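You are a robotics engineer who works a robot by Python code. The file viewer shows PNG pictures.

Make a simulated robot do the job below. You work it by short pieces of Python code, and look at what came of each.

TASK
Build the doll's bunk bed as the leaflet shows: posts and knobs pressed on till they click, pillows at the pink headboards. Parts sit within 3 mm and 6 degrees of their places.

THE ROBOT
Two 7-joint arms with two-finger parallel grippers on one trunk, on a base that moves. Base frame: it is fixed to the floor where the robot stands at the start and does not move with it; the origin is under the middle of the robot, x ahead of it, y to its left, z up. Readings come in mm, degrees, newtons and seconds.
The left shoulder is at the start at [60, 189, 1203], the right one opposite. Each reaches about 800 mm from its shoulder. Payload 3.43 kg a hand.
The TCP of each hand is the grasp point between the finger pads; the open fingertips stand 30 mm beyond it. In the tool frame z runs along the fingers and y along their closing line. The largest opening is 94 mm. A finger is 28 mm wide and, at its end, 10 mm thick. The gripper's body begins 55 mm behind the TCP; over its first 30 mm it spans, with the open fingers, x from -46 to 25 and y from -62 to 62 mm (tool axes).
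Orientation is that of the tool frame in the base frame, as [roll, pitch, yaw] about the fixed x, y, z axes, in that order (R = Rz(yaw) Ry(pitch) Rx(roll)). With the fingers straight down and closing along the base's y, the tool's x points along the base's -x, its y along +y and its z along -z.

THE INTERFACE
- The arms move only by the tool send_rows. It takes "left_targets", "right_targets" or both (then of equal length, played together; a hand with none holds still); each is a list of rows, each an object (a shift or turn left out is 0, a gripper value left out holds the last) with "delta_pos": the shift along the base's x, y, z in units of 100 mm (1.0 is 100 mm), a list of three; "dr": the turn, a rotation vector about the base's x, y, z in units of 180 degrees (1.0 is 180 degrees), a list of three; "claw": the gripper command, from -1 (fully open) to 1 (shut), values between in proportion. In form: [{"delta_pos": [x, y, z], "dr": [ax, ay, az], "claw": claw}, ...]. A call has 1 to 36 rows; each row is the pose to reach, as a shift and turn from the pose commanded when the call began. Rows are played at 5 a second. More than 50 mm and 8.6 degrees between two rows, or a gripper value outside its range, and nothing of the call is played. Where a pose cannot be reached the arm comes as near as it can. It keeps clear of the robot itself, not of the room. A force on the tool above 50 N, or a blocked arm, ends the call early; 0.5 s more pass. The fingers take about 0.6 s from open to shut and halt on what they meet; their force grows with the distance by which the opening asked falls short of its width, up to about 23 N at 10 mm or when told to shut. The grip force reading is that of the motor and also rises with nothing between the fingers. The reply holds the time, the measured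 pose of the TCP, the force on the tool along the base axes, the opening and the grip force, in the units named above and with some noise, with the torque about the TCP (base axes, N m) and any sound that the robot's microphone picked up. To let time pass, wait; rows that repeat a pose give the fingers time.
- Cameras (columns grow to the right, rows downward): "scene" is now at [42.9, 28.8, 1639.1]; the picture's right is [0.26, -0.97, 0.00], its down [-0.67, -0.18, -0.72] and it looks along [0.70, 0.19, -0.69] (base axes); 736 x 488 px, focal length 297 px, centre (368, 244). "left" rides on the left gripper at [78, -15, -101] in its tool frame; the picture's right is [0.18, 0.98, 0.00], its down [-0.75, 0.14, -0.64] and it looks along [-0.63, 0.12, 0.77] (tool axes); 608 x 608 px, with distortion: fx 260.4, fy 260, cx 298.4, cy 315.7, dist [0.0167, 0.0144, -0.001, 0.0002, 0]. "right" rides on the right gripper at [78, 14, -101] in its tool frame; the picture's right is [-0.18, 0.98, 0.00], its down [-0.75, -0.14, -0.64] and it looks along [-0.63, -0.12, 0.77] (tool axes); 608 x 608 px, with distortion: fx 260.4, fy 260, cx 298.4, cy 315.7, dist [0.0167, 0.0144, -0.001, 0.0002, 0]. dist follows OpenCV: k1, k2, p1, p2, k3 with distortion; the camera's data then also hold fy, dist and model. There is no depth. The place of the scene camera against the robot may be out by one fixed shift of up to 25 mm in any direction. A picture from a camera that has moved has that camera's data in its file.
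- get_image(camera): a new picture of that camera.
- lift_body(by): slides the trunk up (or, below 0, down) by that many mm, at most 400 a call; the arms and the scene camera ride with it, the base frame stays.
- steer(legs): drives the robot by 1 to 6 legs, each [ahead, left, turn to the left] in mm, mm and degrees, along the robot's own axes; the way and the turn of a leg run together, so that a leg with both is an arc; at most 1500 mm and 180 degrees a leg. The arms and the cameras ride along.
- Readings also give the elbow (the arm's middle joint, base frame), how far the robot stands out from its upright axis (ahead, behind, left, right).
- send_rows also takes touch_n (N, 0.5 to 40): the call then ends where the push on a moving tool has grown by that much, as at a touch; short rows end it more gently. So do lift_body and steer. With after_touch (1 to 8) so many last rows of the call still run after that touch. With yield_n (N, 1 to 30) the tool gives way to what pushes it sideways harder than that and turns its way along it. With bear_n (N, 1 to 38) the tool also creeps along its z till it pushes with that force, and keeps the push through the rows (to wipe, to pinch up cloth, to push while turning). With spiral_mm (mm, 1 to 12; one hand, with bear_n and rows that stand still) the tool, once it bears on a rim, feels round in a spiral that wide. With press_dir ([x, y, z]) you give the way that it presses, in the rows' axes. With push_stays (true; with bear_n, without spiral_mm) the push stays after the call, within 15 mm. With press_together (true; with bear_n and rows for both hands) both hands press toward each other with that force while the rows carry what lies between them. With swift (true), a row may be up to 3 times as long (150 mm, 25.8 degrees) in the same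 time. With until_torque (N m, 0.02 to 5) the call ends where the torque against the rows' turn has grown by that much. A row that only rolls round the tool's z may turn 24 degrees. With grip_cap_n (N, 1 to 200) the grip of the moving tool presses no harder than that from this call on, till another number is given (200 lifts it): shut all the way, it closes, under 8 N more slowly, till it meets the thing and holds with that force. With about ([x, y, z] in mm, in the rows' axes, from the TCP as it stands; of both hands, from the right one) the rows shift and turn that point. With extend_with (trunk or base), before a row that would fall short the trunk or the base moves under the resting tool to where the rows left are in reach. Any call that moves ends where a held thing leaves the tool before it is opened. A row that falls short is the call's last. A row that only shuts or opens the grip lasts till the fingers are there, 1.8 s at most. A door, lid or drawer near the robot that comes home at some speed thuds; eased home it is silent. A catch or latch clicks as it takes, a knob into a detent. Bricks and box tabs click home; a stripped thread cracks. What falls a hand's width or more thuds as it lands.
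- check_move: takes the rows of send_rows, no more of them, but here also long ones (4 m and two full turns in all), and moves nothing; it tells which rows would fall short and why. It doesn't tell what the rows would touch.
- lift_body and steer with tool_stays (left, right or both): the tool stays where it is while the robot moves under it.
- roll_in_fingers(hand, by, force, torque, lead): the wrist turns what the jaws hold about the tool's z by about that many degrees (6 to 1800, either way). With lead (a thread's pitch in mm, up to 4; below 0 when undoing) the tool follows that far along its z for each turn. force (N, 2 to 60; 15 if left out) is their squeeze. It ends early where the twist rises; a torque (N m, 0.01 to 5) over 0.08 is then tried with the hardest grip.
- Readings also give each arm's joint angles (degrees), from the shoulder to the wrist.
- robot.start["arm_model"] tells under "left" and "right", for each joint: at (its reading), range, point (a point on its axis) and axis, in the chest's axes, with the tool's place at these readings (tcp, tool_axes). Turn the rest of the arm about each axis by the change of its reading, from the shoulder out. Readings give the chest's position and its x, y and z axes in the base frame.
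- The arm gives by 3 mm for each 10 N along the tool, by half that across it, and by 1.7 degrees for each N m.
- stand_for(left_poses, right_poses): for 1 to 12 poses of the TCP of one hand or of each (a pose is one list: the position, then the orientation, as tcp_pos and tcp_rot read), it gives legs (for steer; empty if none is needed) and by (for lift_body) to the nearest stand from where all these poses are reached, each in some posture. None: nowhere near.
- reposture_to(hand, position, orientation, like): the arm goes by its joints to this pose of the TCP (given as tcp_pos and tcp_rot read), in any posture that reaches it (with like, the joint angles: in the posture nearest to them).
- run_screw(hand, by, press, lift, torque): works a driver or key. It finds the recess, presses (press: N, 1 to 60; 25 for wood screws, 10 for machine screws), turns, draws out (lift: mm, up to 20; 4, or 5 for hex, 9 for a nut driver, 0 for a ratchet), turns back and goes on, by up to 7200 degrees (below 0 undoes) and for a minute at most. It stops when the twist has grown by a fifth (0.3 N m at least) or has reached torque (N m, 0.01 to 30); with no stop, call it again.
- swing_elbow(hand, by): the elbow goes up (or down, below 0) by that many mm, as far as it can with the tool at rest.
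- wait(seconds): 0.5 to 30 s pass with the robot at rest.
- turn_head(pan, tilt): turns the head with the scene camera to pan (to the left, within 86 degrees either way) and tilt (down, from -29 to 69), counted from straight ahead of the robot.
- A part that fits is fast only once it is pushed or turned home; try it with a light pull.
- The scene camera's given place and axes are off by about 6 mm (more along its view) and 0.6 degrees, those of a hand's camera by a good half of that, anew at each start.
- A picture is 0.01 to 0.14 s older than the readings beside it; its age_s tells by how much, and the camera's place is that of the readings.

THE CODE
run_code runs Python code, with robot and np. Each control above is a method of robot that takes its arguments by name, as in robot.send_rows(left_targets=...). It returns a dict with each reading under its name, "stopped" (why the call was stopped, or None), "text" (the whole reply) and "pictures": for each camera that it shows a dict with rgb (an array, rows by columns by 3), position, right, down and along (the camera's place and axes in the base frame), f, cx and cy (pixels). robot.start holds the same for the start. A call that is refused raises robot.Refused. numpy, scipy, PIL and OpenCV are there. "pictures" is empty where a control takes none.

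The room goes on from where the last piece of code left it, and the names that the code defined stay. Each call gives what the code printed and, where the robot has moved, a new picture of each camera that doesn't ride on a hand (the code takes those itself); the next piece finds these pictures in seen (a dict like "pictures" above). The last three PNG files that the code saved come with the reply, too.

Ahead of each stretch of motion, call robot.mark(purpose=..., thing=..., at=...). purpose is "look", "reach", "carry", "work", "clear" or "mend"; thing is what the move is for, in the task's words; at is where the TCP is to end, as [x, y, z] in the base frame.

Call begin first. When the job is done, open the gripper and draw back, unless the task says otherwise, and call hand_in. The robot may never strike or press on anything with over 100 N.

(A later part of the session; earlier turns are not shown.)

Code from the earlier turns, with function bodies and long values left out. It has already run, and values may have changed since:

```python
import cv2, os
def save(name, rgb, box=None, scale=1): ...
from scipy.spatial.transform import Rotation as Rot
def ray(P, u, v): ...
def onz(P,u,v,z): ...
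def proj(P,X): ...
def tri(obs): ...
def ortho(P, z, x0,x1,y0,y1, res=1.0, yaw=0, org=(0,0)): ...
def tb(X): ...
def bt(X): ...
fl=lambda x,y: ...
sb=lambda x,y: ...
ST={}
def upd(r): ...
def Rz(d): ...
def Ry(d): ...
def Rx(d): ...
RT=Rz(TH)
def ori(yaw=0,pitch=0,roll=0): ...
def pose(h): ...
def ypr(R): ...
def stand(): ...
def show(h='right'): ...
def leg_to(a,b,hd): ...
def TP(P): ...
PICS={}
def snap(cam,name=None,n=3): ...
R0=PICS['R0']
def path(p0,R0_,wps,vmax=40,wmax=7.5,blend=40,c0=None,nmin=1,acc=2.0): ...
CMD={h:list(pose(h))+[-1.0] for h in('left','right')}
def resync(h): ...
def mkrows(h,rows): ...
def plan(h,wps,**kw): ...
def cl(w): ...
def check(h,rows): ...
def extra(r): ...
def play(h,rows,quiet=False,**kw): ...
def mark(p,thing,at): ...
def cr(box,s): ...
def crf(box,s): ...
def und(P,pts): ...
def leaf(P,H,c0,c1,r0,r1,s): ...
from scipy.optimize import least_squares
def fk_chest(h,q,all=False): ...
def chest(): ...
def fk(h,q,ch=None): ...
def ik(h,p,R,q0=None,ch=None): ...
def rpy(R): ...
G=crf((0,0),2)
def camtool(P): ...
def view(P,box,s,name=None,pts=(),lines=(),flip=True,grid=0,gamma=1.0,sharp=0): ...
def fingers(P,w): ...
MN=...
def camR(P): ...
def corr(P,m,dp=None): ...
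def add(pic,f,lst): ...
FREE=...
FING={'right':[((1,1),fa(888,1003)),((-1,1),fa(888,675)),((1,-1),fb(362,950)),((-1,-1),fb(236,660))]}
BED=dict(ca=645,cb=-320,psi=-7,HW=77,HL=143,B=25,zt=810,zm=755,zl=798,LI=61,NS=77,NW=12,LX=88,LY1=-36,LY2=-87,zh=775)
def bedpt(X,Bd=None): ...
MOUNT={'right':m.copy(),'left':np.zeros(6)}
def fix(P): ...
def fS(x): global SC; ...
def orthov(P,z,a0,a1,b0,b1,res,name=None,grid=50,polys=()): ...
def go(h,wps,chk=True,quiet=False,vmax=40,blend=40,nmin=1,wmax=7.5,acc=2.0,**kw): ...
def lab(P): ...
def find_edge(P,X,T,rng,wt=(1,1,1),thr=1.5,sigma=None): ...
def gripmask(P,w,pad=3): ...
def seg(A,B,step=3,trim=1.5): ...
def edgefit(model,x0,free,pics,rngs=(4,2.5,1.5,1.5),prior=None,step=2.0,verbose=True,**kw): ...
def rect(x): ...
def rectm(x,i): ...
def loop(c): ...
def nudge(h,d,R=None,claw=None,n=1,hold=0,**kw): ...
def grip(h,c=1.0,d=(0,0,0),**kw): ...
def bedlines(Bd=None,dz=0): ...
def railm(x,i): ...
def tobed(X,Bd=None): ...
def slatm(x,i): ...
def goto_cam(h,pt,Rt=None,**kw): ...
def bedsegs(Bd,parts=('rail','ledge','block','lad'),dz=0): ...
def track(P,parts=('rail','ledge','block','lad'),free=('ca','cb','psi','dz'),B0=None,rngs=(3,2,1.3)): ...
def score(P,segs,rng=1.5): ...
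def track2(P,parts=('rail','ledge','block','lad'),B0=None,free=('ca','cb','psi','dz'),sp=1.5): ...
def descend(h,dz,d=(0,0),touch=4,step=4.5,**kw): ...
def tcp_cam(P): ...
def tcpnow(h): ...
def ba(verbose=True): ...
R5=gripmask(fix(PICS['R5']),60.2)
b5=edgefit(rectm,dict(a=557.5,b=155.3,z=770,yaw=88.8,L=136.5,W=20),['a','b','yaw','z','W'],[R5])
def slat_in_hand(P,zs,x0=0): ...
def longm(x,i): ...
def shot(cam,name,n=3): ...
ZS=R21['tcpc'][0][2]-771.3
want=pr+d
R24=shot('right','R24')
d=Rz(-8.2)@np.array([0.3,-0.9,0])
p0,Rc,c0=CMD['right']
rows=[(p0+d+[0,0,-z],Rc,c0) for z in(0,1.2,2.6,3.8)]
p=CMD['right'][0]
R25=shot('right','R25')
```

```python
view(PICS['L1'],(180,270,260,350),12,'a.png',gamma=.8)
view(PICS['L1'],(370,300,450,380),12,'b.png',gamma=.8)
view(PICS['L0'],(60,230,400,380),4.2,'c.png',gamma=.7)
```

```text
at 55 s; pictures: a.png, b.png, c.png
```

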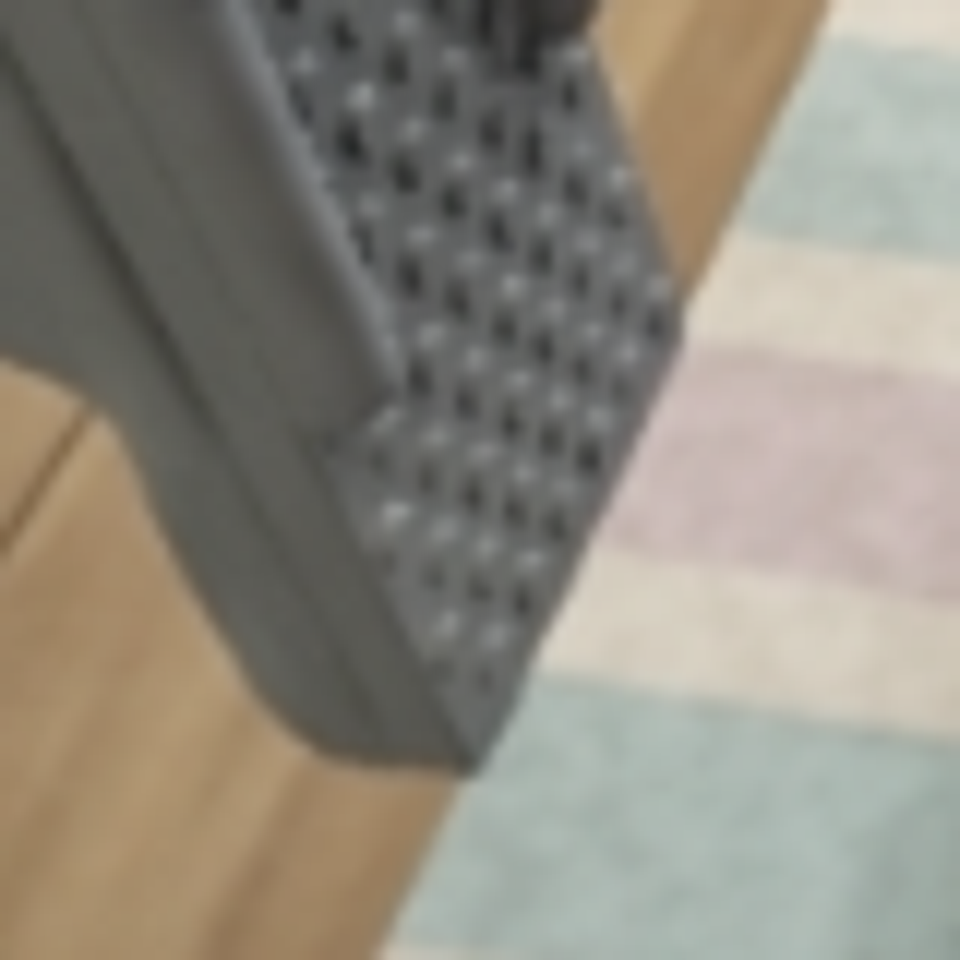

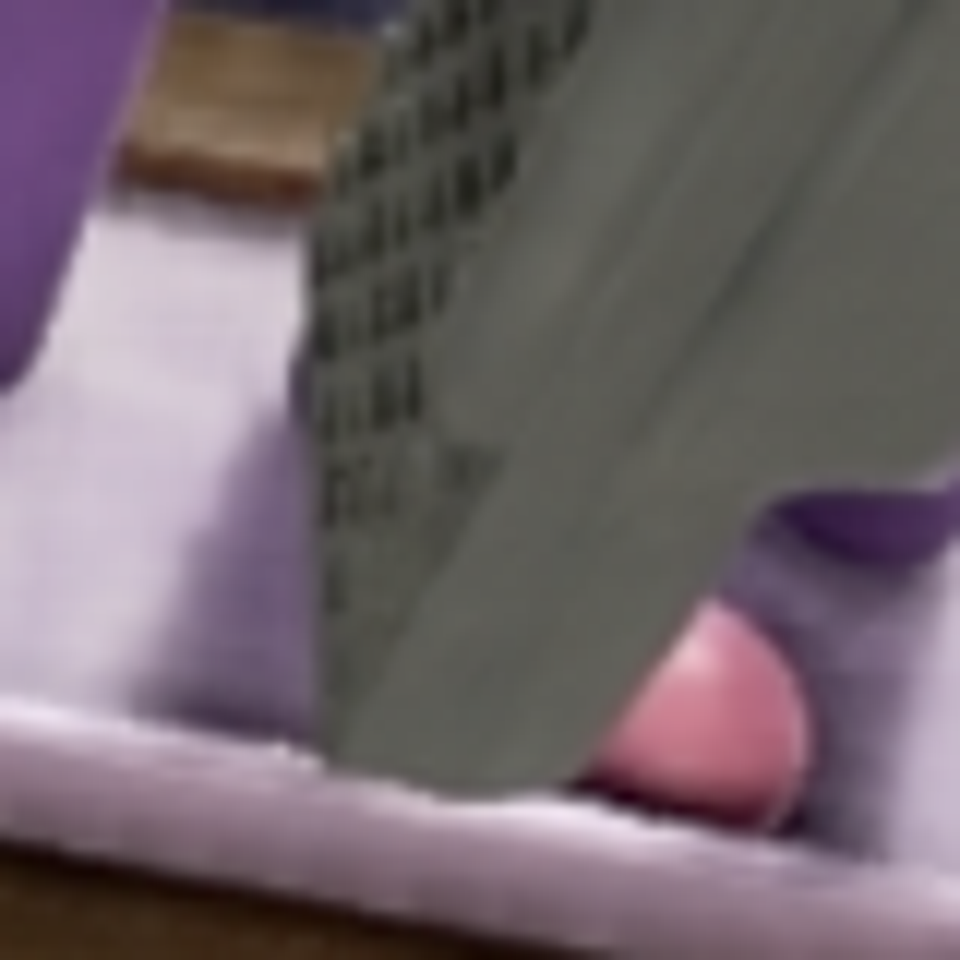

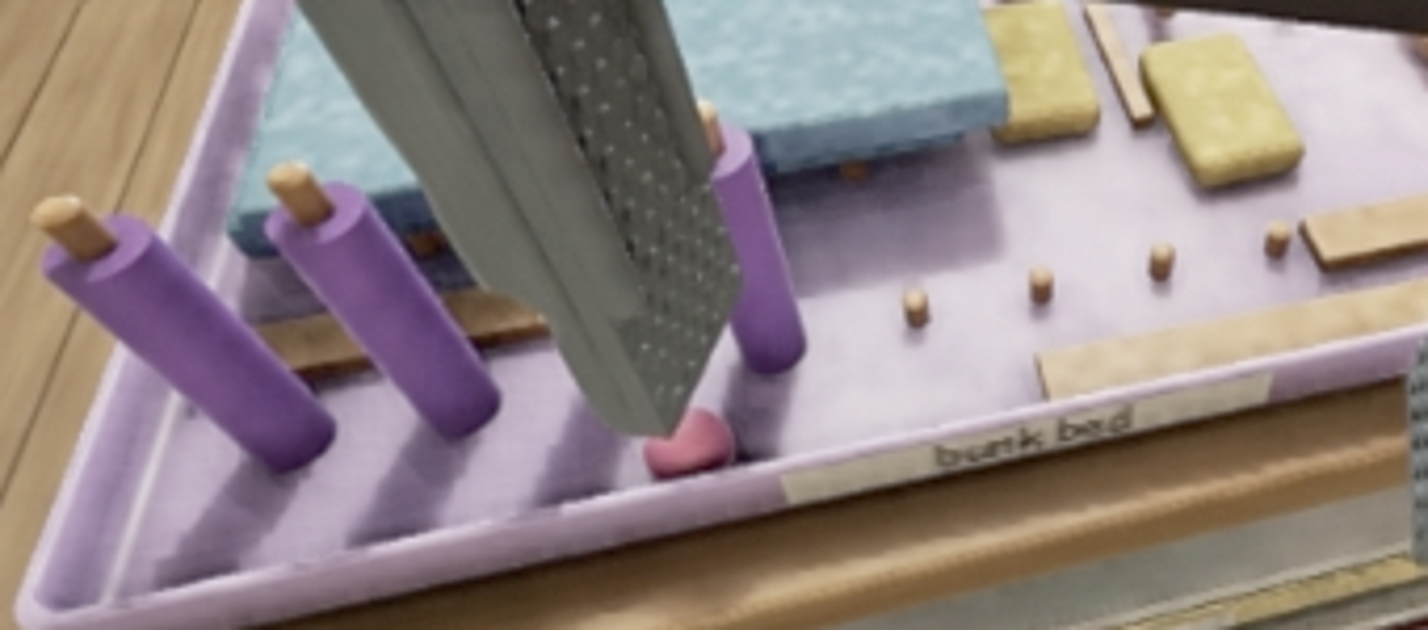

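```python
la=crf((180,270),12); lb=crf((370,300),12); l0=crf((60,230),4.2); l1=crf((310,215),5.6); r5=crf((0,250),6)
FING['left']=[((1,1),la(478,777)),((-1,1),la(686,320)),((1,-1),lb(326,770)),((-1,-1),lb(303,215))]
L0=PICS['L0']; L1=PICS['L1']
L0['tcp']=(tb(robot.start['left_tcp_pos']),RT.T@Rot.from_euler('xyz',robot.start['left_tcp_rot'],degrees=True).as_matrix())
print(camtool(L0)[0],camtool(L1)[0])
MN['left']=((camtool(L0)[0]+camtool(L1)[0])/2,Rot.from_matrix([camtool(L0)[1],camtool(L1)[1]]).mean().as_matrix())
cB=rect(b5); print(cB)
known=[(L0,l0(1301,218),cB[3] if cB[3][0]>cB[0][0] else cB[0]),(L0,l0(1322,258),cB[0] if cB[3][0]>cB[0][0] else cB[3])]
def fL(m):
    q=corr(L1,m); p,R=q['tcpc']; r=[(proj(q,p+R@np.array([sx*13.55,sy*47.7,30]))-uv)/0.6 for (sx,sy),uv in FING['left']]
    r+=[(proj(corr(P,m),X)-uv)/1.0 for P,uv,X in known]
    return np.concatenate(r+[m[:3]/4,m[3:]/.35])
s=least_squares(fL,np.zeros(6)); print(s.x,s.fun); MOUNT['left']=s.x
L0c=fix(L0); L1c=fix(L1)
print('post4 peg top',*tri([(L0c,*l0(53,207)),(L1c,*l1(142,275))]))
print('post3 peg top',*tri([(L0c,*l0(285,174)),(L1c,*l1(403,312))]))
print('post4 shoulder',*tri([(L0c,*l0(97,249)),(L1c,*l1(137,329))]))
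print('post3 shoulder',*tri([(L0c,*l0(315,214)),(L1c,*l1(389,365))]))
print('matt NR top',*tri([(L0c,*l0(1007,89)),(L1c,*l1(1247,455))]),*tri([(L0c,*l0(1007,89)),(R5,*r5(115,1070))]))
print('matt NR bot',*tri([(L0c,*l0(1005,122)),(L1c,*l1(1210,494))]),*tri([(L0c,*l0(1005,122)),(R5,*r5(178,1108))]))
print('batten',*tri([(L0c,*l0(425,245)),(L1c,*l1(265,381))]))
for z in(790,795,800,805): print(z,onz(R5,*r5(115,1070),z),onz(R5,*r5(548,170),z),onz(L0c,*l0(232,215),z),onz(L1c,*l1(178,100),z),onz(L1c,*l1(128,97),z))
print('slat F',onz(L1c,*l1(12,420),771.3),onz(L1c,*l1(0,478),771.3))
```

```text
[  75.5   -14.98 -101.17] [  76.79  -14.21 -101.48]
[array([548.95, 224.13, 771.63]), array([545.88,  87.66, 771.63]), array([565.9 ,  87.21, 771.63]), array([568.96, 223.68, 771.63])]
[ 1.21 -0.55  6.13 -0.41  0.22  0.21] [ 0.28  0.58 -0.05  0.03  0.04  1.34 -0.45 -2.31  0.71  0.7  -0.04 -0.47
  0.3  -0.14  1.53 -1.18  0.64  0.61]
post4 peg top [571.71 533.3  863.01] [0.3734455942855316, 0.3734455942853127]
post3 peg top [571.09 488.5  861.97] [0.17787380340442696, 0.1778738034042497]
post4 shoulder [571.52 533.24 849.32] [0.1883432387526982, 0.1883432387527864]
post3 shoulder [570.32 488.32 849.26] [0.11962218451553415, 0.11962218451576304]
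matt NR top [617.15 309.94 805.53] [0.7264950665172591, 0.7264950665172715] [614.92 310.18 807.93] [0.46929330890242654, 0.4692933089024751]
matt NR bot [613.99 311.79 795.18] [0.14317386820396347, 0.14317386820403427] [613.59 312.04 796.13] [0.2976625132425417, 0.29766251324262916]
batten [636.17 503.04 768.63] [0.030287697501378025, 0.03028769750133624]
790 [622.46 325.77 790.  ] [764.93 324.73 790.  ] [642.88 549.71 790.  ] [716.37 534.47 790.  ] [715.39 548.16 790.  ]
795 [620.23 321.3  795.  ] [759.18 320.28 795.  ] [637.18 546.08 795.  ] [709.83 534.29 795.  ] [708.86 547.71 795.  ]
800 [618.01 316.82 800.  ] [753.43 315.83 800.  ] [631.48 542.45 800.  ] [703.28 534.12 800.  ] [702.33 547.26 800.  ]
805 [615.78 312.35 805.  ] [747.67 311.38 805.  ] [625.77 538.82 805.  ] [696.74 533.94 805.  ] [695.81 546.82 805.  ]
slat F [610.67 562.67 771.3 ] [592.7  562.45 771.3 ]
at 55 s; pictures: none, as the robot has not moved
```

```python
print('toys',[onz(L1c,*G(x,y),15) for x,y in[(245,640),(232,677),(153,728),(317,574)]],'shelf',[onz(L1c,*G(x,y),0) for x,y in[(228,560),(65,742)]],'rug',onz(L1c,*G(366,826),0),'cab',onz(L1c,*G(592,926),0),onz(L1c,*G(950,1010),0))
print('table corner',onz(L1c,*G(535,755),758))
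st1=np.array([222.3,39.75,-0.3])
def torob(X,st): return Rz(-st[2])@(np.array(X)-[st[0],st[1],0])
for z in(50,100): print('wheel',z,[torob(onz(L1c,*G(x,y),z),st1) for x,y in[(826,1030),(822,1100),(838,1155),(875,1040)]])
print('body',[torob(onz(L1c,*G(x,y),200),st1) for x,y in[(857,1100),(880,1047),(920,1034),(1100,1075)]])
R0['tcp']=(tb(robot.start['right_tcp_pos']),RT.T@Rot.from_euler('xyz',robot.start['right_tcp_rot'],degrees=True).as_matrix()); R0c=fix(R0)
print('car',[onz(R0c,*G(x,y),8) for x,y in[(712,1004),(755,1037),(745,1010),(722,1030)]],'cupboard',onz(R0c,*G(832,1128),0))
lf=[tri([(fix(PICS[p]),*uv) for p,uv in v])[0] for v in FREE.values()]; print('leaflet',lf)
def virt(st):
    s=stand(); Rr=Rz(s[2]-st[2])
    return lambda p,R:(Rr@(np.array(p,float)-[st[0],st[1],0])+[s[0],s[1],0],Rr@R)
def vcheck(st,L=None,R=None):
    T=virt(st); kw={}
    for h,ps in(('left',L),('right',R)):
        if ps: kw[h+'_targets']=mkrows(h,[(*T(p,Rr),CMD[h][2]) for p,Rr in ps])
    print(st,robot.check_move(**kw)['text'])
def mposes(c,yaw,zt):
    Rr=Rz(yaw); c=np.array([c[0],c[1],zt+30.])
    return (c+Rr@[65.5+13,0,0],Rr@Ry(8)@ori(-90)),(c+Rr@[-65.5-15,0,0],Rr@ori(0,3))
resync('left')
for st,c,yaw,zt in[((190,640,-40),(680,422),0,797),((190,600,-40),(680,422),0,797),((190,-20,-40),(634,-303),-8.2,819),((190,-20,-40),(634,-303),-8.2,980)]:
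    l,r_=mposes(c,yaw,zt); up=np.array([0,0,90 if zt<900 else 10])
    vcheck(st,[(l[0]+up,l[1]),l],[(r_[0]+up,r_[1]),r_])
```

```text
toys [array([ 904.82, 1505.8 ,   15.  ]), array([ 812. , 1472.3,   15. ]), array([ 680.46, 1550.92,   15.  ]), array([1119.85, 1452.56,   15.  ])] shelf [array([1136.28, 1722.99,    0.  ]), array([ 633.16, 1711.24,    0.  ])] rug [ 576.09 1041.11    0.  ] cab [495.68 594.25   0.  ] [495.25  39.98   0.  ]
table corner [488.17 591.71 758.  ]
wheel 50 [array([209.55, 199.95,  50.  ]), array([139.17, 211.92,  50.  ]), array([ 95.65, 197.18,  50.  ]), array([212.84, 134.19,  50.  ])]
wheel 100 [array([207.17, 214.41, 100.  ]), array([140.33, 225.78, 100.  ]), array([ 99.01, 211.78, 100.  ]), array([210.29, 151.96, 100.  ])]
body [array([150.69, 215.25, 200.  ]), array([200.2 , 182.78, 200.  ]), array([221.64, 134.73, 200.  ]), array([230.99, -52.01, 200.  ])]
car [array([  98.36, -355.33,    8.  ]), array([  33.91, -381.98,    8.  ]), array([  63.71, -391.74,    8.  ]), array([  68.14, -347.22,    8.  ])] cupboard [ -90.11 -403.1     0.  ]
leaflet [array([ 819.54, -278.41,  915.35]), array([ 817.79, -381.24,  915.51]), array([ 793.75, -277.71,  871.62]), array([ 792.16, -380.67,  872.03])]
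(190, 640, -40) every row is in reach
(190, 600, -40) every row is in reach
(190, -20, -40) left hand would fall short: row 1, 2 (row 1: joint 6 at its end (1 is at the shoulder); short by 24.0 mm and 3.0 degrees; no clear posture reaches the last pose from here; it does with the base 100.0 mm ahead and 0.0 to the left; it does with the tool turned by [13.0, -8.0, 0.0] degrees about the base axes; with extend_with the robot looks for a place from which the rows are in reach)
(190, -20, -40) left hand would fall short: row 1, 2 (row 1: joint 6 at its end (1 is at the shoulder); short by 66.0 mm and 7.0 degrees; no clear posture reaches the last pose from here; it does with the base 100.0 mm ahead and 0.0 to the left; it does with the tool turned by [13.0, -8.0, 0.0] degrees about the base axes; with extend_with the robot looks for a place from which the rows are in reach)
at 55 s; pictures: scene
```

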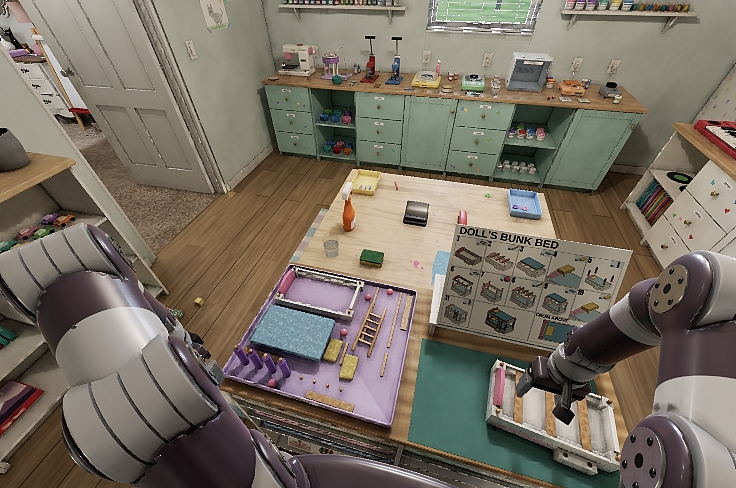

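```python
def mposes(c,yaw,zt,lean=6):
    Rr=Rz(yaw); c=np.array([c[0],c[1],zt+30.])
    return (c+Rr@[65.5+13,0,0],Rr@Ry(lean)@ori(-90)),(c+Rr@[-65.5-15,0,0],Rr@ori(0,3))
def basepoly(st):
    pts=[(231,0),(225,135),(210,150),(210,226),(95,226),(-95,226),(-210,226),(-231,100)]
    pts=pts+[(x,-y) for x,y in pts[::-1]]
    return np.array([(Rz(st[2])@[x,y,0])[:2]+st[:2] for x,y in pts])
def clear(st):
    B=basepoly(np.array(st,float)).astype(np.float32)
    return round(495-B[:,0].max()), round(min(-cv2.pointPolygonTest(B,p,True) for p in[(98,-355),(68,-347),(34,-382)]))
for st in[(180,-50,-50),(180,-70,-45),(182,-80,-40),(185,-30,-60)]:
    print(clear(st))
    for zt in(819,935):
        l,r_=mposes((634,-303),-8.2,zt); up=np.array([0,0,60]); vcheck(st,[(l[0]+up,l[1]),l],[(r_[0]+up,r_[1]),r_])
for st in[(180,600,-50),(180,640,-50),(180,620,-45),(180,680,-60)]:
    l,r_=mposes((680,422),0,797); up=np.array([0,0,100]); vcheck(st,[(l[0]+up,l[1]),l],[(r_[0]+up,r_[1]),r_])
```

```text
(7, 33)
(180, -50, -50) every row is in reach
(180, -50, -50) every row is in reach
(7, 34)
(180, -70, -45) every row is in reach
(180, -70, -45) left hand would fall short: row 1 (row 1: joint 6 at its end (1 is at the shoulder); short by 8.0 mm and 1.0 degrees; another posture of the arm reaches the last pose; with extend_with the robot looks for a place from which the rows are in reach)
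(7, 39)
(182, -80, -40) every row is in reach
(182, -80, -40) left hand would fall short: row 1 (row 1: joint 6 at its end (1 is at the shoulder); short by 13.0 mm and 1.0 degrees; another posture of the arm reaches the last pose; with extend_with the robot looks for a place from which the rows are in reach)
(9, 30)
(185, -30, -60) every row is in reach
(185, -30, -60) every row is in reach
(180, 600, -50) every row is in reach
(180, 640, -50) every row is in reach
(180, 620, -45) every row is in reach
(180, 680, -60) every row is in reach
at 55 s; pictures: scene
```

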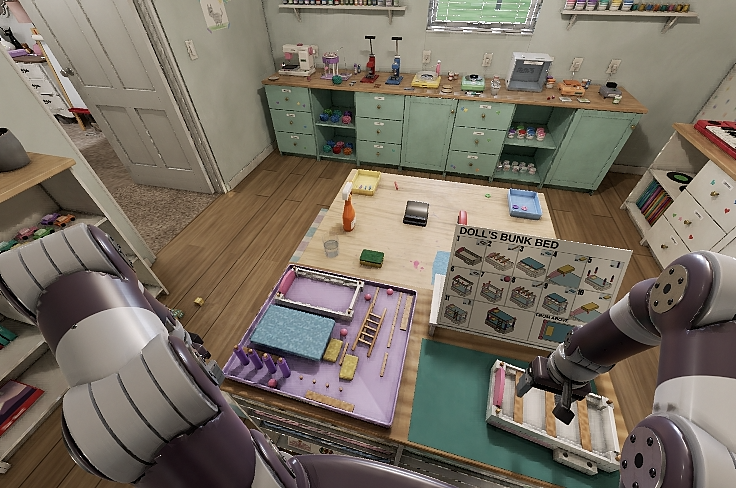

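```python
print('cupboard floor',[onz(R0c,*G(x,y),0) for x,y in[(832,1128),(1140,738),(905,1216)]])
for z in(760,900): print('counter',z,[onz(R0c,*G(x,y),z) for x,y in[(1040,1195),(1214,880)]])
print('far cupboard',[onz(R0c,*G(x,y),0) for x,y in[(925,538),(1105,655)]])
for st in[(175,-55,-50)]:
    print(clear(st))
    for zt in(819,935):
        l,r_=mposes((634,-303),-8.2,zt); up=np.array([0,0,70]); vcheck(st,[(l[0]+up,l[1]),l],[(r_[0]+up,r_[1]),r_])
for st in[(172,600,-43)]:
    print(clear(st))
    l,r_=mposes((680,422),0,797); up=np.array([0,0,100]); vcheck(st,[(l[0]+up,l[1]),l],[(r_[0]+up,r_[1]),r_])
```

```text
cupboard floor [array([ -90.11, -403.1 ,    0.  ]), array([  -98.92, -1376.55,     0.  ]), array([-186.24, -418.85,    0.  ])]
counter 760 [array([  40.9 , -314.94,  760.  ]), array([  40.63, -485.25,  760.  ])]
counter 900 [array([  98.54, -266.73,  900.  ]), array([  98.39, -356.25,  900.  ])]
far cupboard [array([  500.12, -1556.24,     0.  ]), array([   31.95, -1539.66,     0.  ])]
(12, 26)
(175, -55, -50) every row is in reach
(175, -55, -50) left hand would fall short: row 1 (row 1: joint 6 at its end (1 is at the shoulder); short by 10.0 mm and 1.0 degrees; another posture of the arm reaches the last pose; with extend_with the robot looks for a place from which the rows are in reach)
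(15, 647)
(172, 600, -43) every row is in reach
at 55 s; pictures: scene
```

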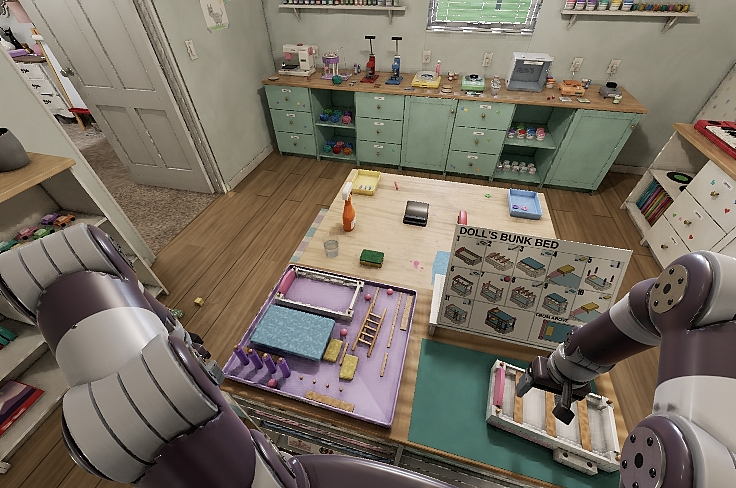

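```python
mark('look','floor left of the robot',CMD['right'][0])
r=upd(robot.turn_head(pan=86,tilt=62)); extra(r)
S5=fix(snap('scene','S5',2))
view(S5,(0,0,736,488),1.8,'a.png',flip=False,gamma=.8,lines=[loop([[x,y,0] for x,y in basepoly(np.array(st))]) for st in[(172,600,-43),(144,320,-21)]])
```

```text
at 57 s; pictures: scene, a.png
```

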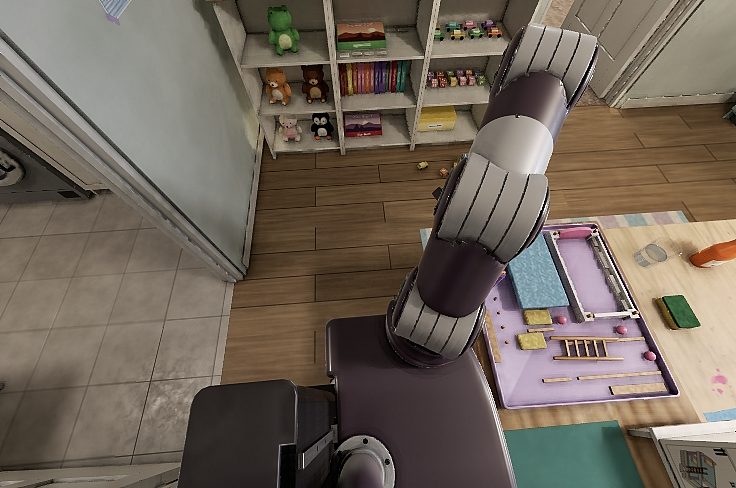

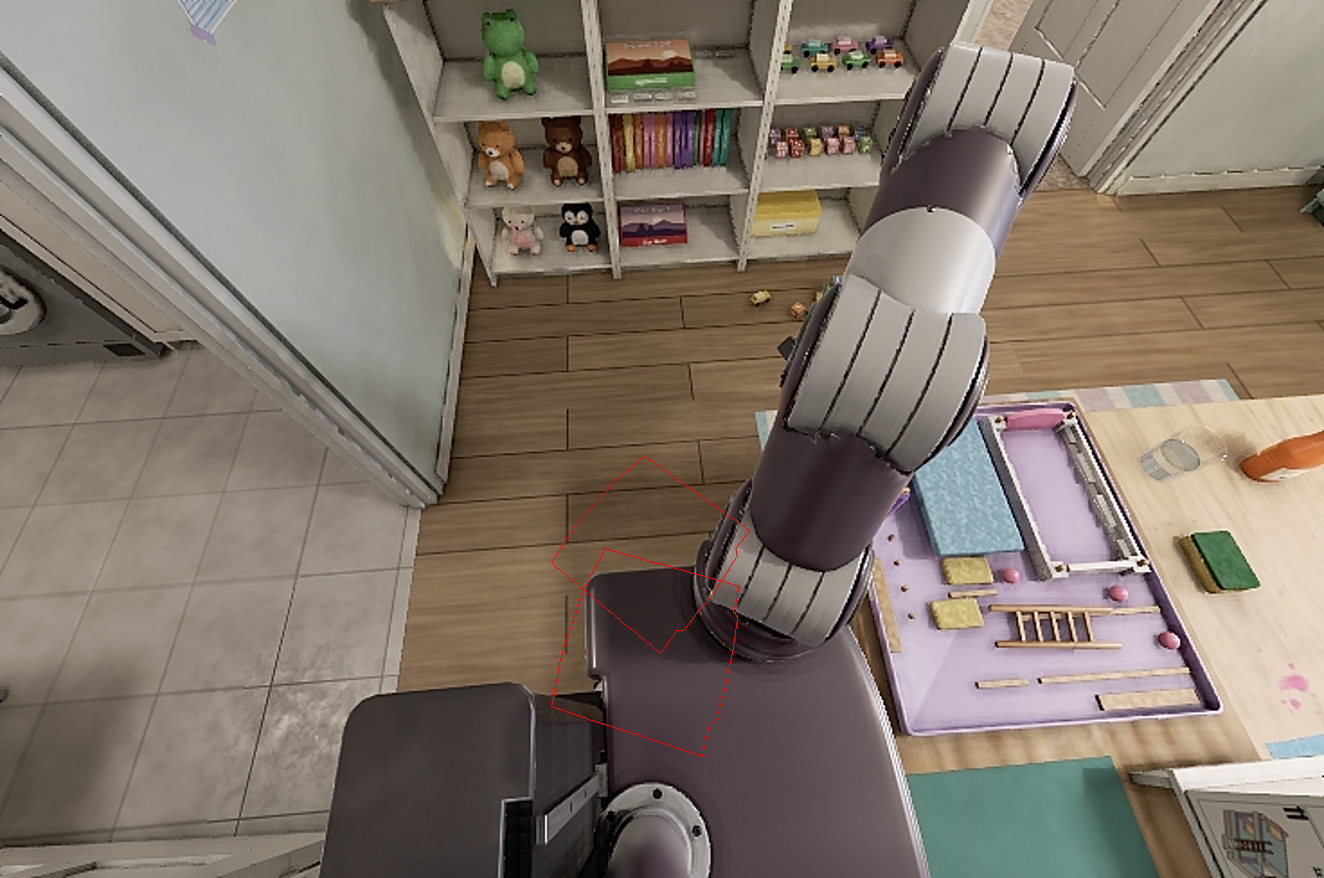

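```python
def drive(a,b,hd,**kw):
    s0=stand(); lg=leg_to(a,b,hd); r=upd(robot.steer(legs=[lg],**kw)); extra(r); s1=stand(); print('stand',s1,'t',ST['time_s'],r['stopped'])
    for h in CMD: resync(h)
    return r
mark('reach','mattress',[600,422,900])
r=drive(170,600,-43)
r=upd(robot.turn_head(pan=22,tilt=58))
show('left'); show('right')
```

```text
stand [161.8  611.75 -41.2 ] t 60.9 None
left t 62.7 pos [669.94 830.76 946.4 ] ypr [-41.3  -0.1  -0.1] w 93.9 gf 0.1 F [-0.53 -0.19  0.4 ] T [-18. -14. -30.] J [60.1, 29.0, 30.3, 100.4, 0.0, 20.4, -60.1] stop None
right t 62.7 pos [273.53 148.91 931.4 ] ypr [-44.7   0.3   0. ] w 70.5 gf 0.0 F [ 0.05 -0.36 -0.2 ] T [27.  9.  0.] J [14.6, 34.8, 22.1, 109.2, 0.7, 13.6, -11.8] stop None
at 63 s; pictures: scene
```

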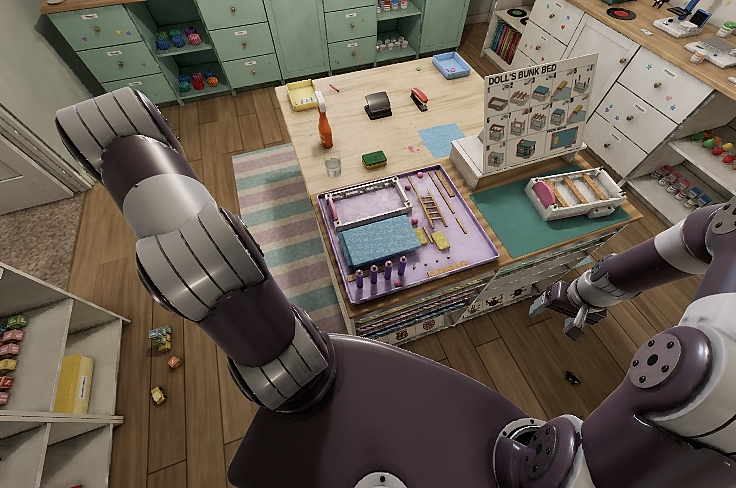

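```python
def plan2(wl,wr,**kw):
    a=plan('left',wl,**kw); b=plan('right',wr,**kw); n=max(len(a),len(b)); kw['nmin']=n
    return plan('left',wl,**kw),plan('right',wr,**kw)
def play2(a,b,quiet=False,**kw):
    r=upd(robot.send_rows(left_targets=mkrows('left',a),right_targets=mkrows('right',b),**kw))
    for h,rows in(('left',a),('right',b)):
        CMD[h]=[rows[-1][0].copy(),rows[-1][1].copy(),rows[-1][2]]
        if r['stopped'] or 'bear_n' in kw: resync(h)
        if not quiet: show(h)
    extra(r); return r
def check2(a,b):
    t=robot.check_move(left_targets=mkrows('left',a),right_targets=mkrows('right',b))['text']; return t
def go2(wl,wr,pk={},**kw):
    a,b=plan2(wl,wr,**pk); t=check2(a,b)
    if 'every row is in reach' not in t: raise RuntimeError(t)
    return play2(a,b,**kw)
def extra(r):
    keys=('time_s','left_','right_','trunk travel','robot x','stands out','chest','head pan','left joints allow','right joints allow')
    t=[l for l in r['text'].split('\n') if l.strip() and not l.startswith(keys)]
    if t: print('  >>',' | '.join(t))
l,r_=mposes((680.5,422),-0.5,797)
a,b=plan2([(l[0]+[3,0,85],l[1],1.0),(l[0]+[3,0,0],l[1])],[(r_[0]+[-20,-30,115],r_[1],cl(66)),(r_[0]+[0,0,85],r_[1]),(r_[0],r_[1])])
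print(len(a),check2(a,b))
print(ik('left',l[0]+[3,0,85],l[1]),ik('right',r_[0]+[0,0,85],r_[1]))
```

```text
15 every row is in reach
(array([  8.37,  69.72,   6.49,  53.91,   3.96,  55.  , -59.97]), np.float64(0.0007445961250181788)) (array([-40.34,  63.93,   5.98,  68.55,  -0.  ,  38.54,  -0.49]), np.float64(0.00041541176196660274))
at 63 s; pictures: scene
```

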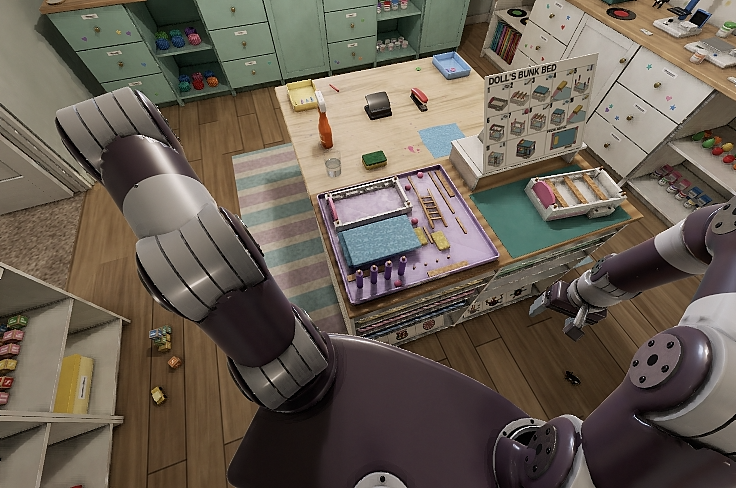

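```python
mark('reach','mattress',r_[0])
r=go2([(l[0]+[-3,0,78],l[1],1.0)],[(r_[0]+[-25,-35,100],r_[1],cl(66)),(r_[0]+[0,0,82],r_[1])],pk=dict(vmax=45))
L2=shot('left','L2'); R26=shot('right','R26')
view(L2,(0,150,608,608),2.2,'a.png',gamma=.8); view(R26,(0,150,608,608),2.2,'b.png',gamma=.8,sharp=.7)
```

```text
left t 66.1 pos [754.91 422.52 906.2 ] ypr [-90.7   0.1  -6.1] w 0.0 gf 18.3 F [ 0.01 -0.67 -0.7 ] T [-5. 13.  0.] J [8.0, 66.4, 11.0, 54.8, 4.1, 52.6, -60.0] stop None
right t 66.1 pos [599.88 423.22 906.6 ] ypr [-0.6  2.7  0.2] w 66.0 gf 0.1 F [0.44 0.23 0.  ] T [ 0.  0. 10.] J [-40.2, 63.0, 8.4, 67.3, 0.4, 38.4, -0.8] stop None
L2 tcp [755.19 422.84 905.67] [-90.64   0.07  -6.06] cmd diff [-0.81  1.53  0.67]
R26 tcp [600.11 423.22 906.82] [-0.64  2.73  0.21] cmd diff [ 0.1   0.52 -2.18]
at 66 s; pictures: scene, a.png, b.png
```

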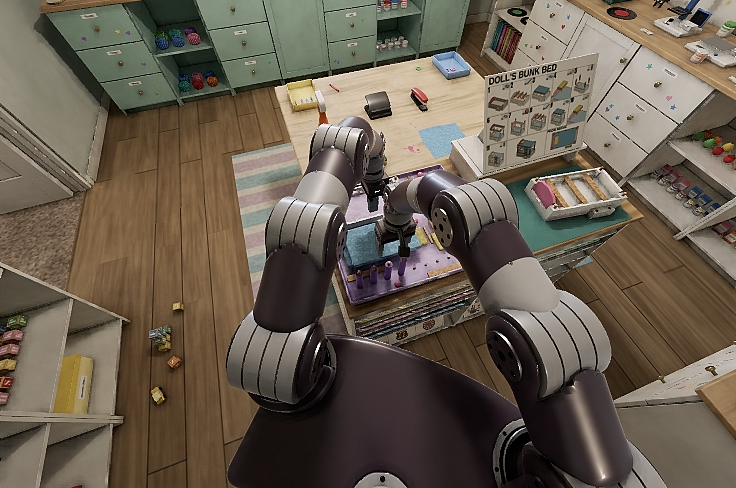

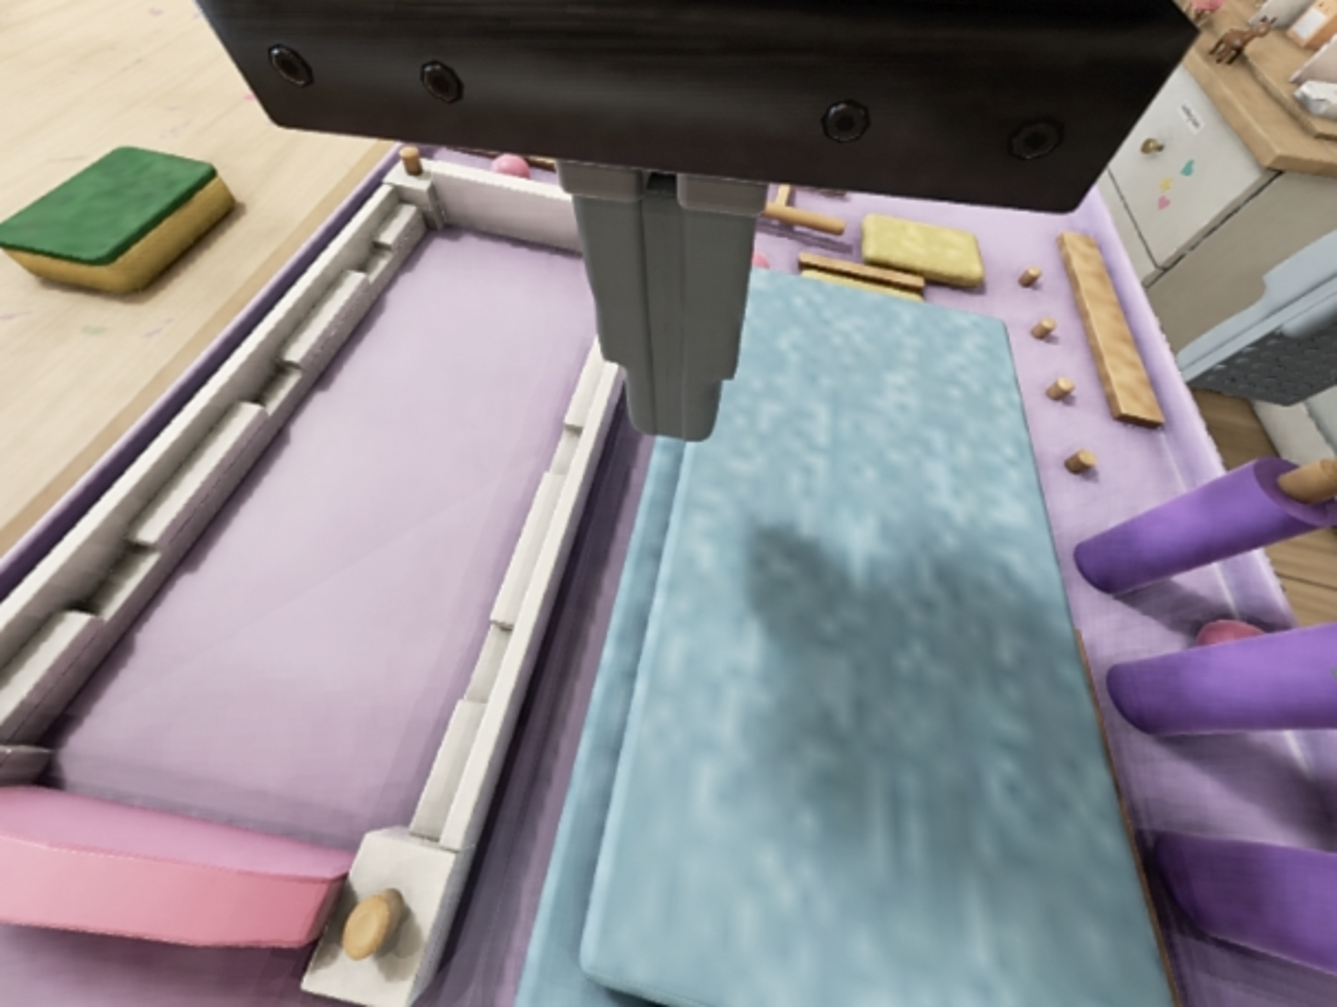

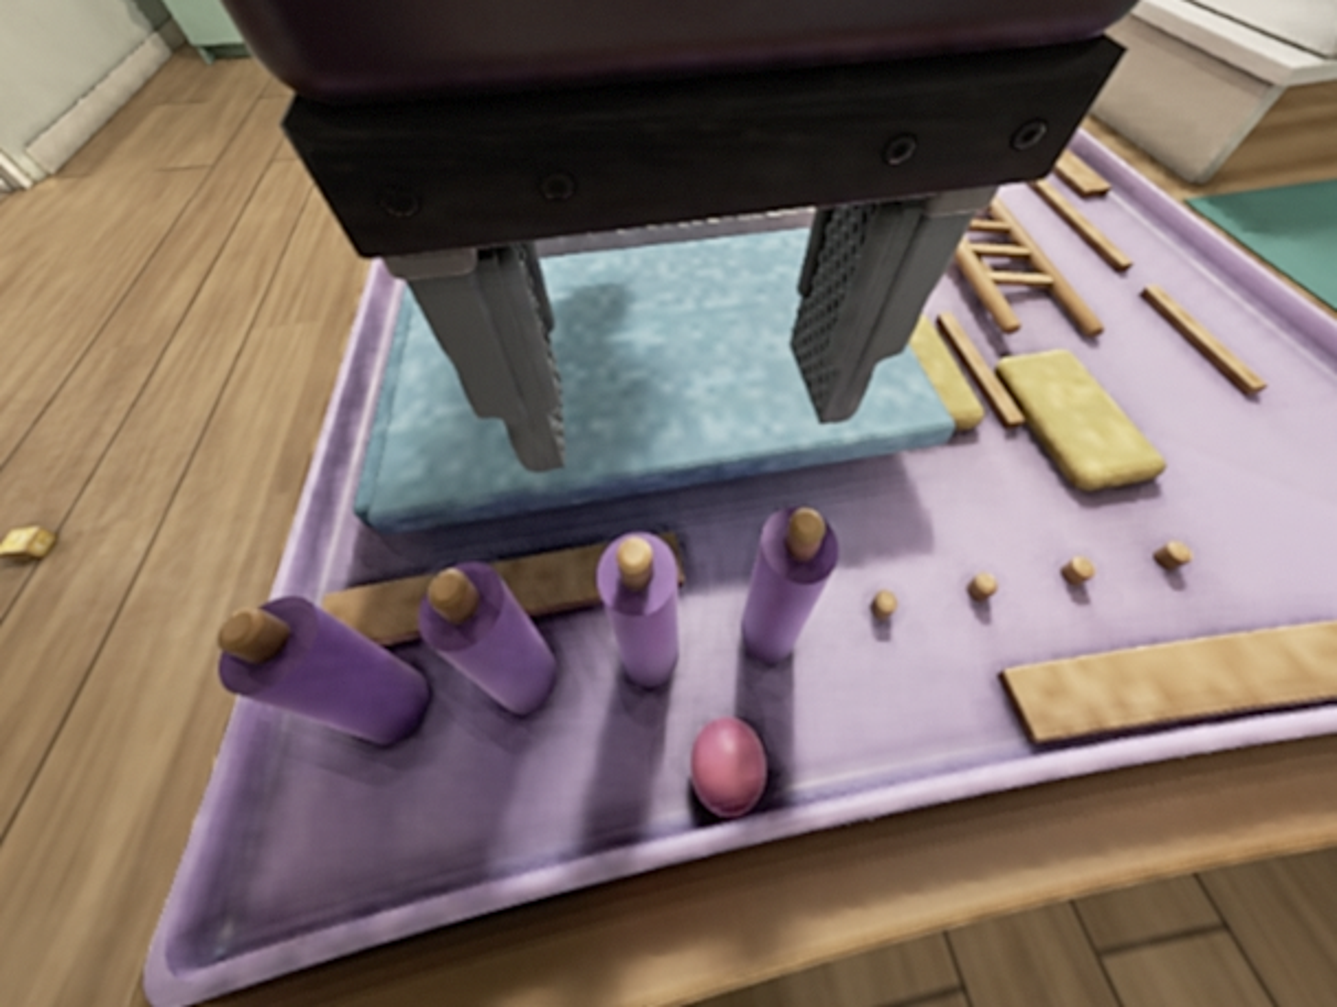

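```python
W_=crf((0,150),2.2)
print('NR',*tri([(L2,*W_(1004,319)),(R26,*W_(954,419))]))
print('peg1',*tri([(L2,*W_(1330,475)),(R26,*W_(808,521))]),'pin',*tri([(L2,*W_(1088,464)),(R26,*W_(884,598))]))
for z in(804,807): print(z,'FL',onz(L2,*W_(582,968),z),'NL',onz(R26,*W_(371,519),z),'NR',onz(R26,*W_(954,419),z),onz(L2,*W_(1004,319),z))
print('posts',[onz(R26,*W_(x,y),862.5) for x,y in[(241,633),(448,588),(634,553),(808,521)]])
def mm(x,i):
    c=rect(x)  # L along a
    return [(c[0],c[1]),(c[1],c[1]*.5+c[2]*.5),(c[1]*.5+c[2]*.5,c[2]),(c[2],c[3]),(c[3],c[0]*.5+c[3]*.5),(c[0]*.5+c[3]*.5,c[0])]
M1=edgefit(mm,dict(a=680.5,b=422,z=806.5,yaw=-0.5,L=131,W=224),['a','b','z','yaw','L','W'],[L2,R26],rngs=(4,3,2,1.5))
UF=dict(BED,ca=865,cb=416,psi=-1.5); 
view(L2,(0,220,608,608),2.2,'a.png',gamma=.8,lines=[loop(rect(M1))]); view(R26,(100,220,500,420),3.5,'b.png',gamma=.8,sharp=.7,lines=[loop(rect(M1))])
for z in(790,795,800): print(z,onz(L2,*W_(463,850),z),onz(L2,*W_(412,1007),z),onz(L2,*W_(383,184),z))
```

```text
NR [614.69 312.7  811.06] [0.4057702146431108, 0.40577021464309426]
peg1 [568.44 397.8  860.44] [0.34141893003251644, 0.3414189300325335] pin [566.7  355.51 774.56] [1.2057459485419, 1.205745948541913]
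804 FL [748.62 531.11 804.  ] NL [621.81 535.74 804.  ] NR [618.52 307.61 804.  ] [609.74 306.32 804.  ]
807 FL [748.66 530.64 807.  ] NL [620.22 534.35 807.  ] NR [616.98 309.57 807.  ] [611.88 309.27 807.  ]
posts [array([569.55, 532.2 , 862.5 ]), array([569.45, 487.77, 862.5 ]), array([568.57, 443.17, 862.5 ]), array([567.8 , 398.07, 862.5 ])]
{'a': 681.42, 'b': 420.87, 'z': 809.58, 'yaw': -1.67, 'L': 130.78, 'W': 221.88} n 145 med 0.13
790 [784.4  519.27 790.  ] [784.89 543.59 790.  ] [929.94 281.17 790.  ]
795 [783.61 518.82 795.  ] [784.09 542.57 795.  ] [925.72 286.34 795.  ]
800 [782.82 518.37 800.  ] [783.29 541.55 800.  ] [921.5  291.52 800.  ]
at 66 s; pictures: a.png, b.png
```

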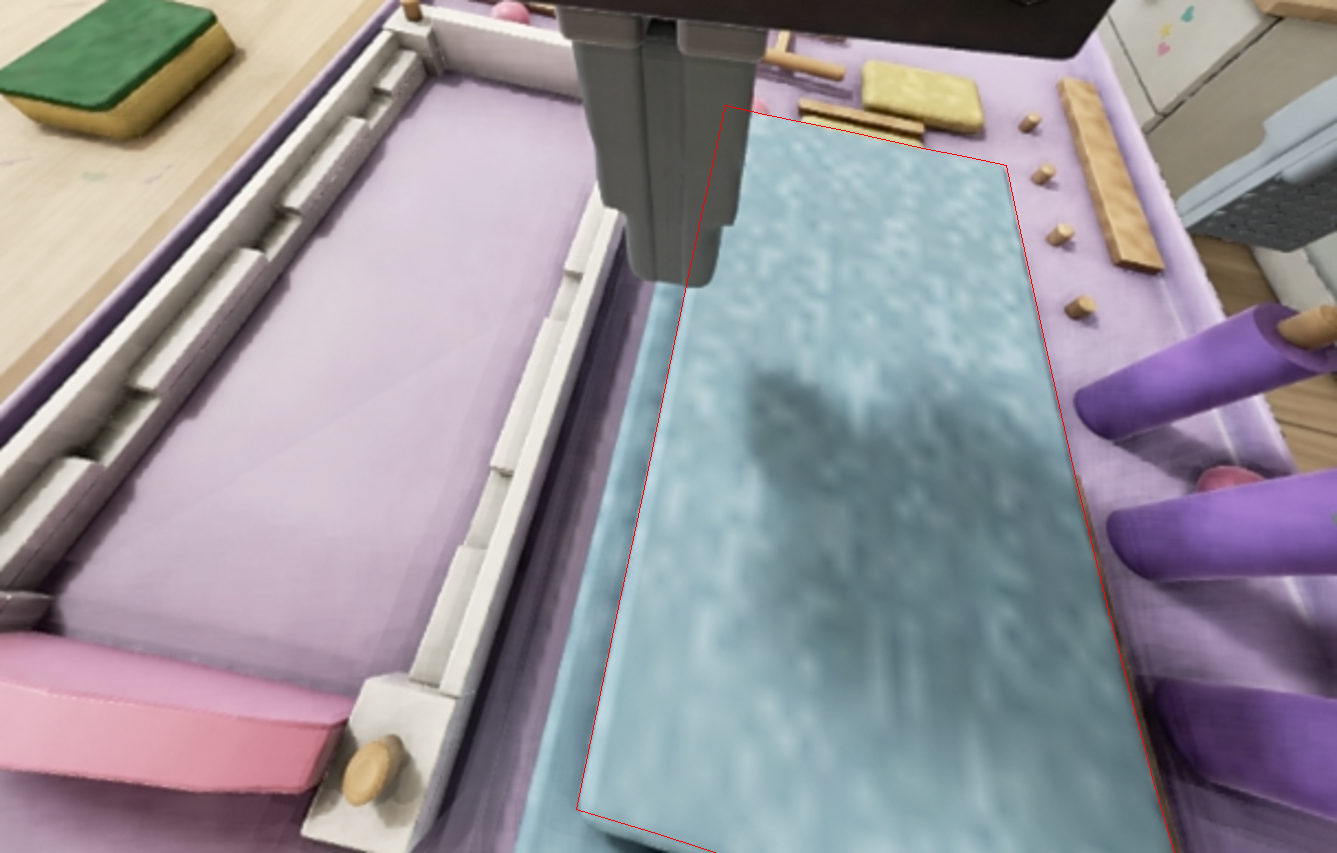

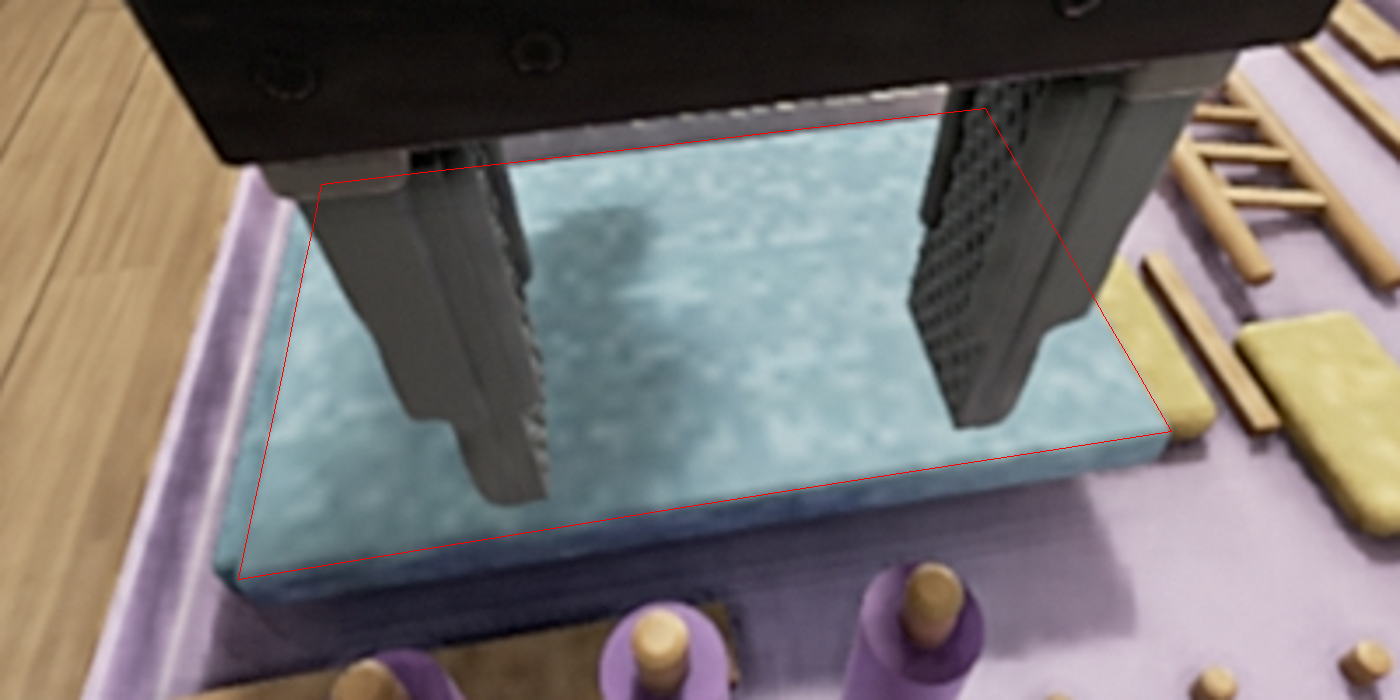

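```python
def mposes(c,yaw,zt,gap=0,lean=6):
    Rr=Rz(yaw); c=np.array([c[0],c[1],zt+30.])
    return (c+Rr@[66+13+gap,0,0],Rr@Ry(lean)@ori(-90)),(c+Rr@[-66-15.2-gap,0,0],Rr@ori(0,3))
def corrected(h,p,R):
    """command that should bring the measured pose to p,R"""
    pm,Rm=tcpnow(h); return p+(CMD[h][0]-pm), R@Rm.T@CMD[h][1]
l,r_=mposes((681.4,421),-1.7,799,gap=3)
up=np.array([0,0,18.])
r=go2([corrected('left',l[0]+up,l[1])],[corrected('right',r_[0]+up,r_[1])],pk=dict(vmax=22))
print(tcpnow('left')[0]-l[0],tcpnow('right')[0]-r_[0])
r=go2([corrected('left',*l)],[corrected('right',*r_)],pk=dict(vmax=5,acc=1),touch_n=5)
print(tcpnow('left')[0]-l[0],tcpnow('right')[0]-r_[0])
L3=shot('left','L3'); R27=shot('right','R27')
view(L3,(100,200,500,560),3,'a.png',gamma=.8,lines=[loop(rect(M1))]); view(R27,(100,200,550,500),3,'b.png',gamma=.8,sharp=.7,lines=[loop(rect(M1))])
```

```text
left t 67.4 pos [762.18 418.03 847.6 ] ypr [-91.6   0.1  -6. ] w 0.0 gf 18.3 F [-0.22 -0.   -0.8 ] T [0. 0. 0.] J [7.9, 78.5, 8.5, 45.1, 3.9, 52.9, -60.8] stop None
right t 67.4 pos [596.43 423.22 849.6 ] ypr [-1.6  3.3 -0.1] w 66.0 gf 0.0 F [ 0.41 -0.31 -0.9 ] T [ 18. -31. -20.] J [-40.4, 70.3, 9.8, 63.0, -0.3, 33.5, 1.0] stop None
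[-1.01 -0.03 18.33] [-0.64 -0.91 20.45]
left t 68.8 pos [764.94 415.47 828.  ] ypr [-91.6   0.1  -5.9] w 0.0 gf 17.5 F [0.39 0.59 0.9 ] T [-18. -14.   0.] J [7.9, 83.8, 6.5, 40.5, 3.9, 54.1, -60.6] stop None
right t 68.8 pos [597.96 422.93 829.5 ] ypr [-1.6  2.7  0.1] w 66.0 gf 0.1 F [-0.98  0.03  0.1 ] T [ 0.  0. 20.] J [-40.5, 74.3, 9.1, 59.5, 0.0, 34.2, 0.8] stop None
[ 2.13 -2.79 -0.86] [ 0.8  -0.4   0.63]
L3 tcp [765.5  415.78 828.14] [-91.58   0.11  -5.95] cmd diff [ 0.31 -1.29  0.15]
R27 tcp [598.03 423.1  829.63] [-1.69  2.72  0.08] cmd diff [ 0.26 -0.8   0.9 ]
at 69 s; pictures: scene, a.png, b.png
```

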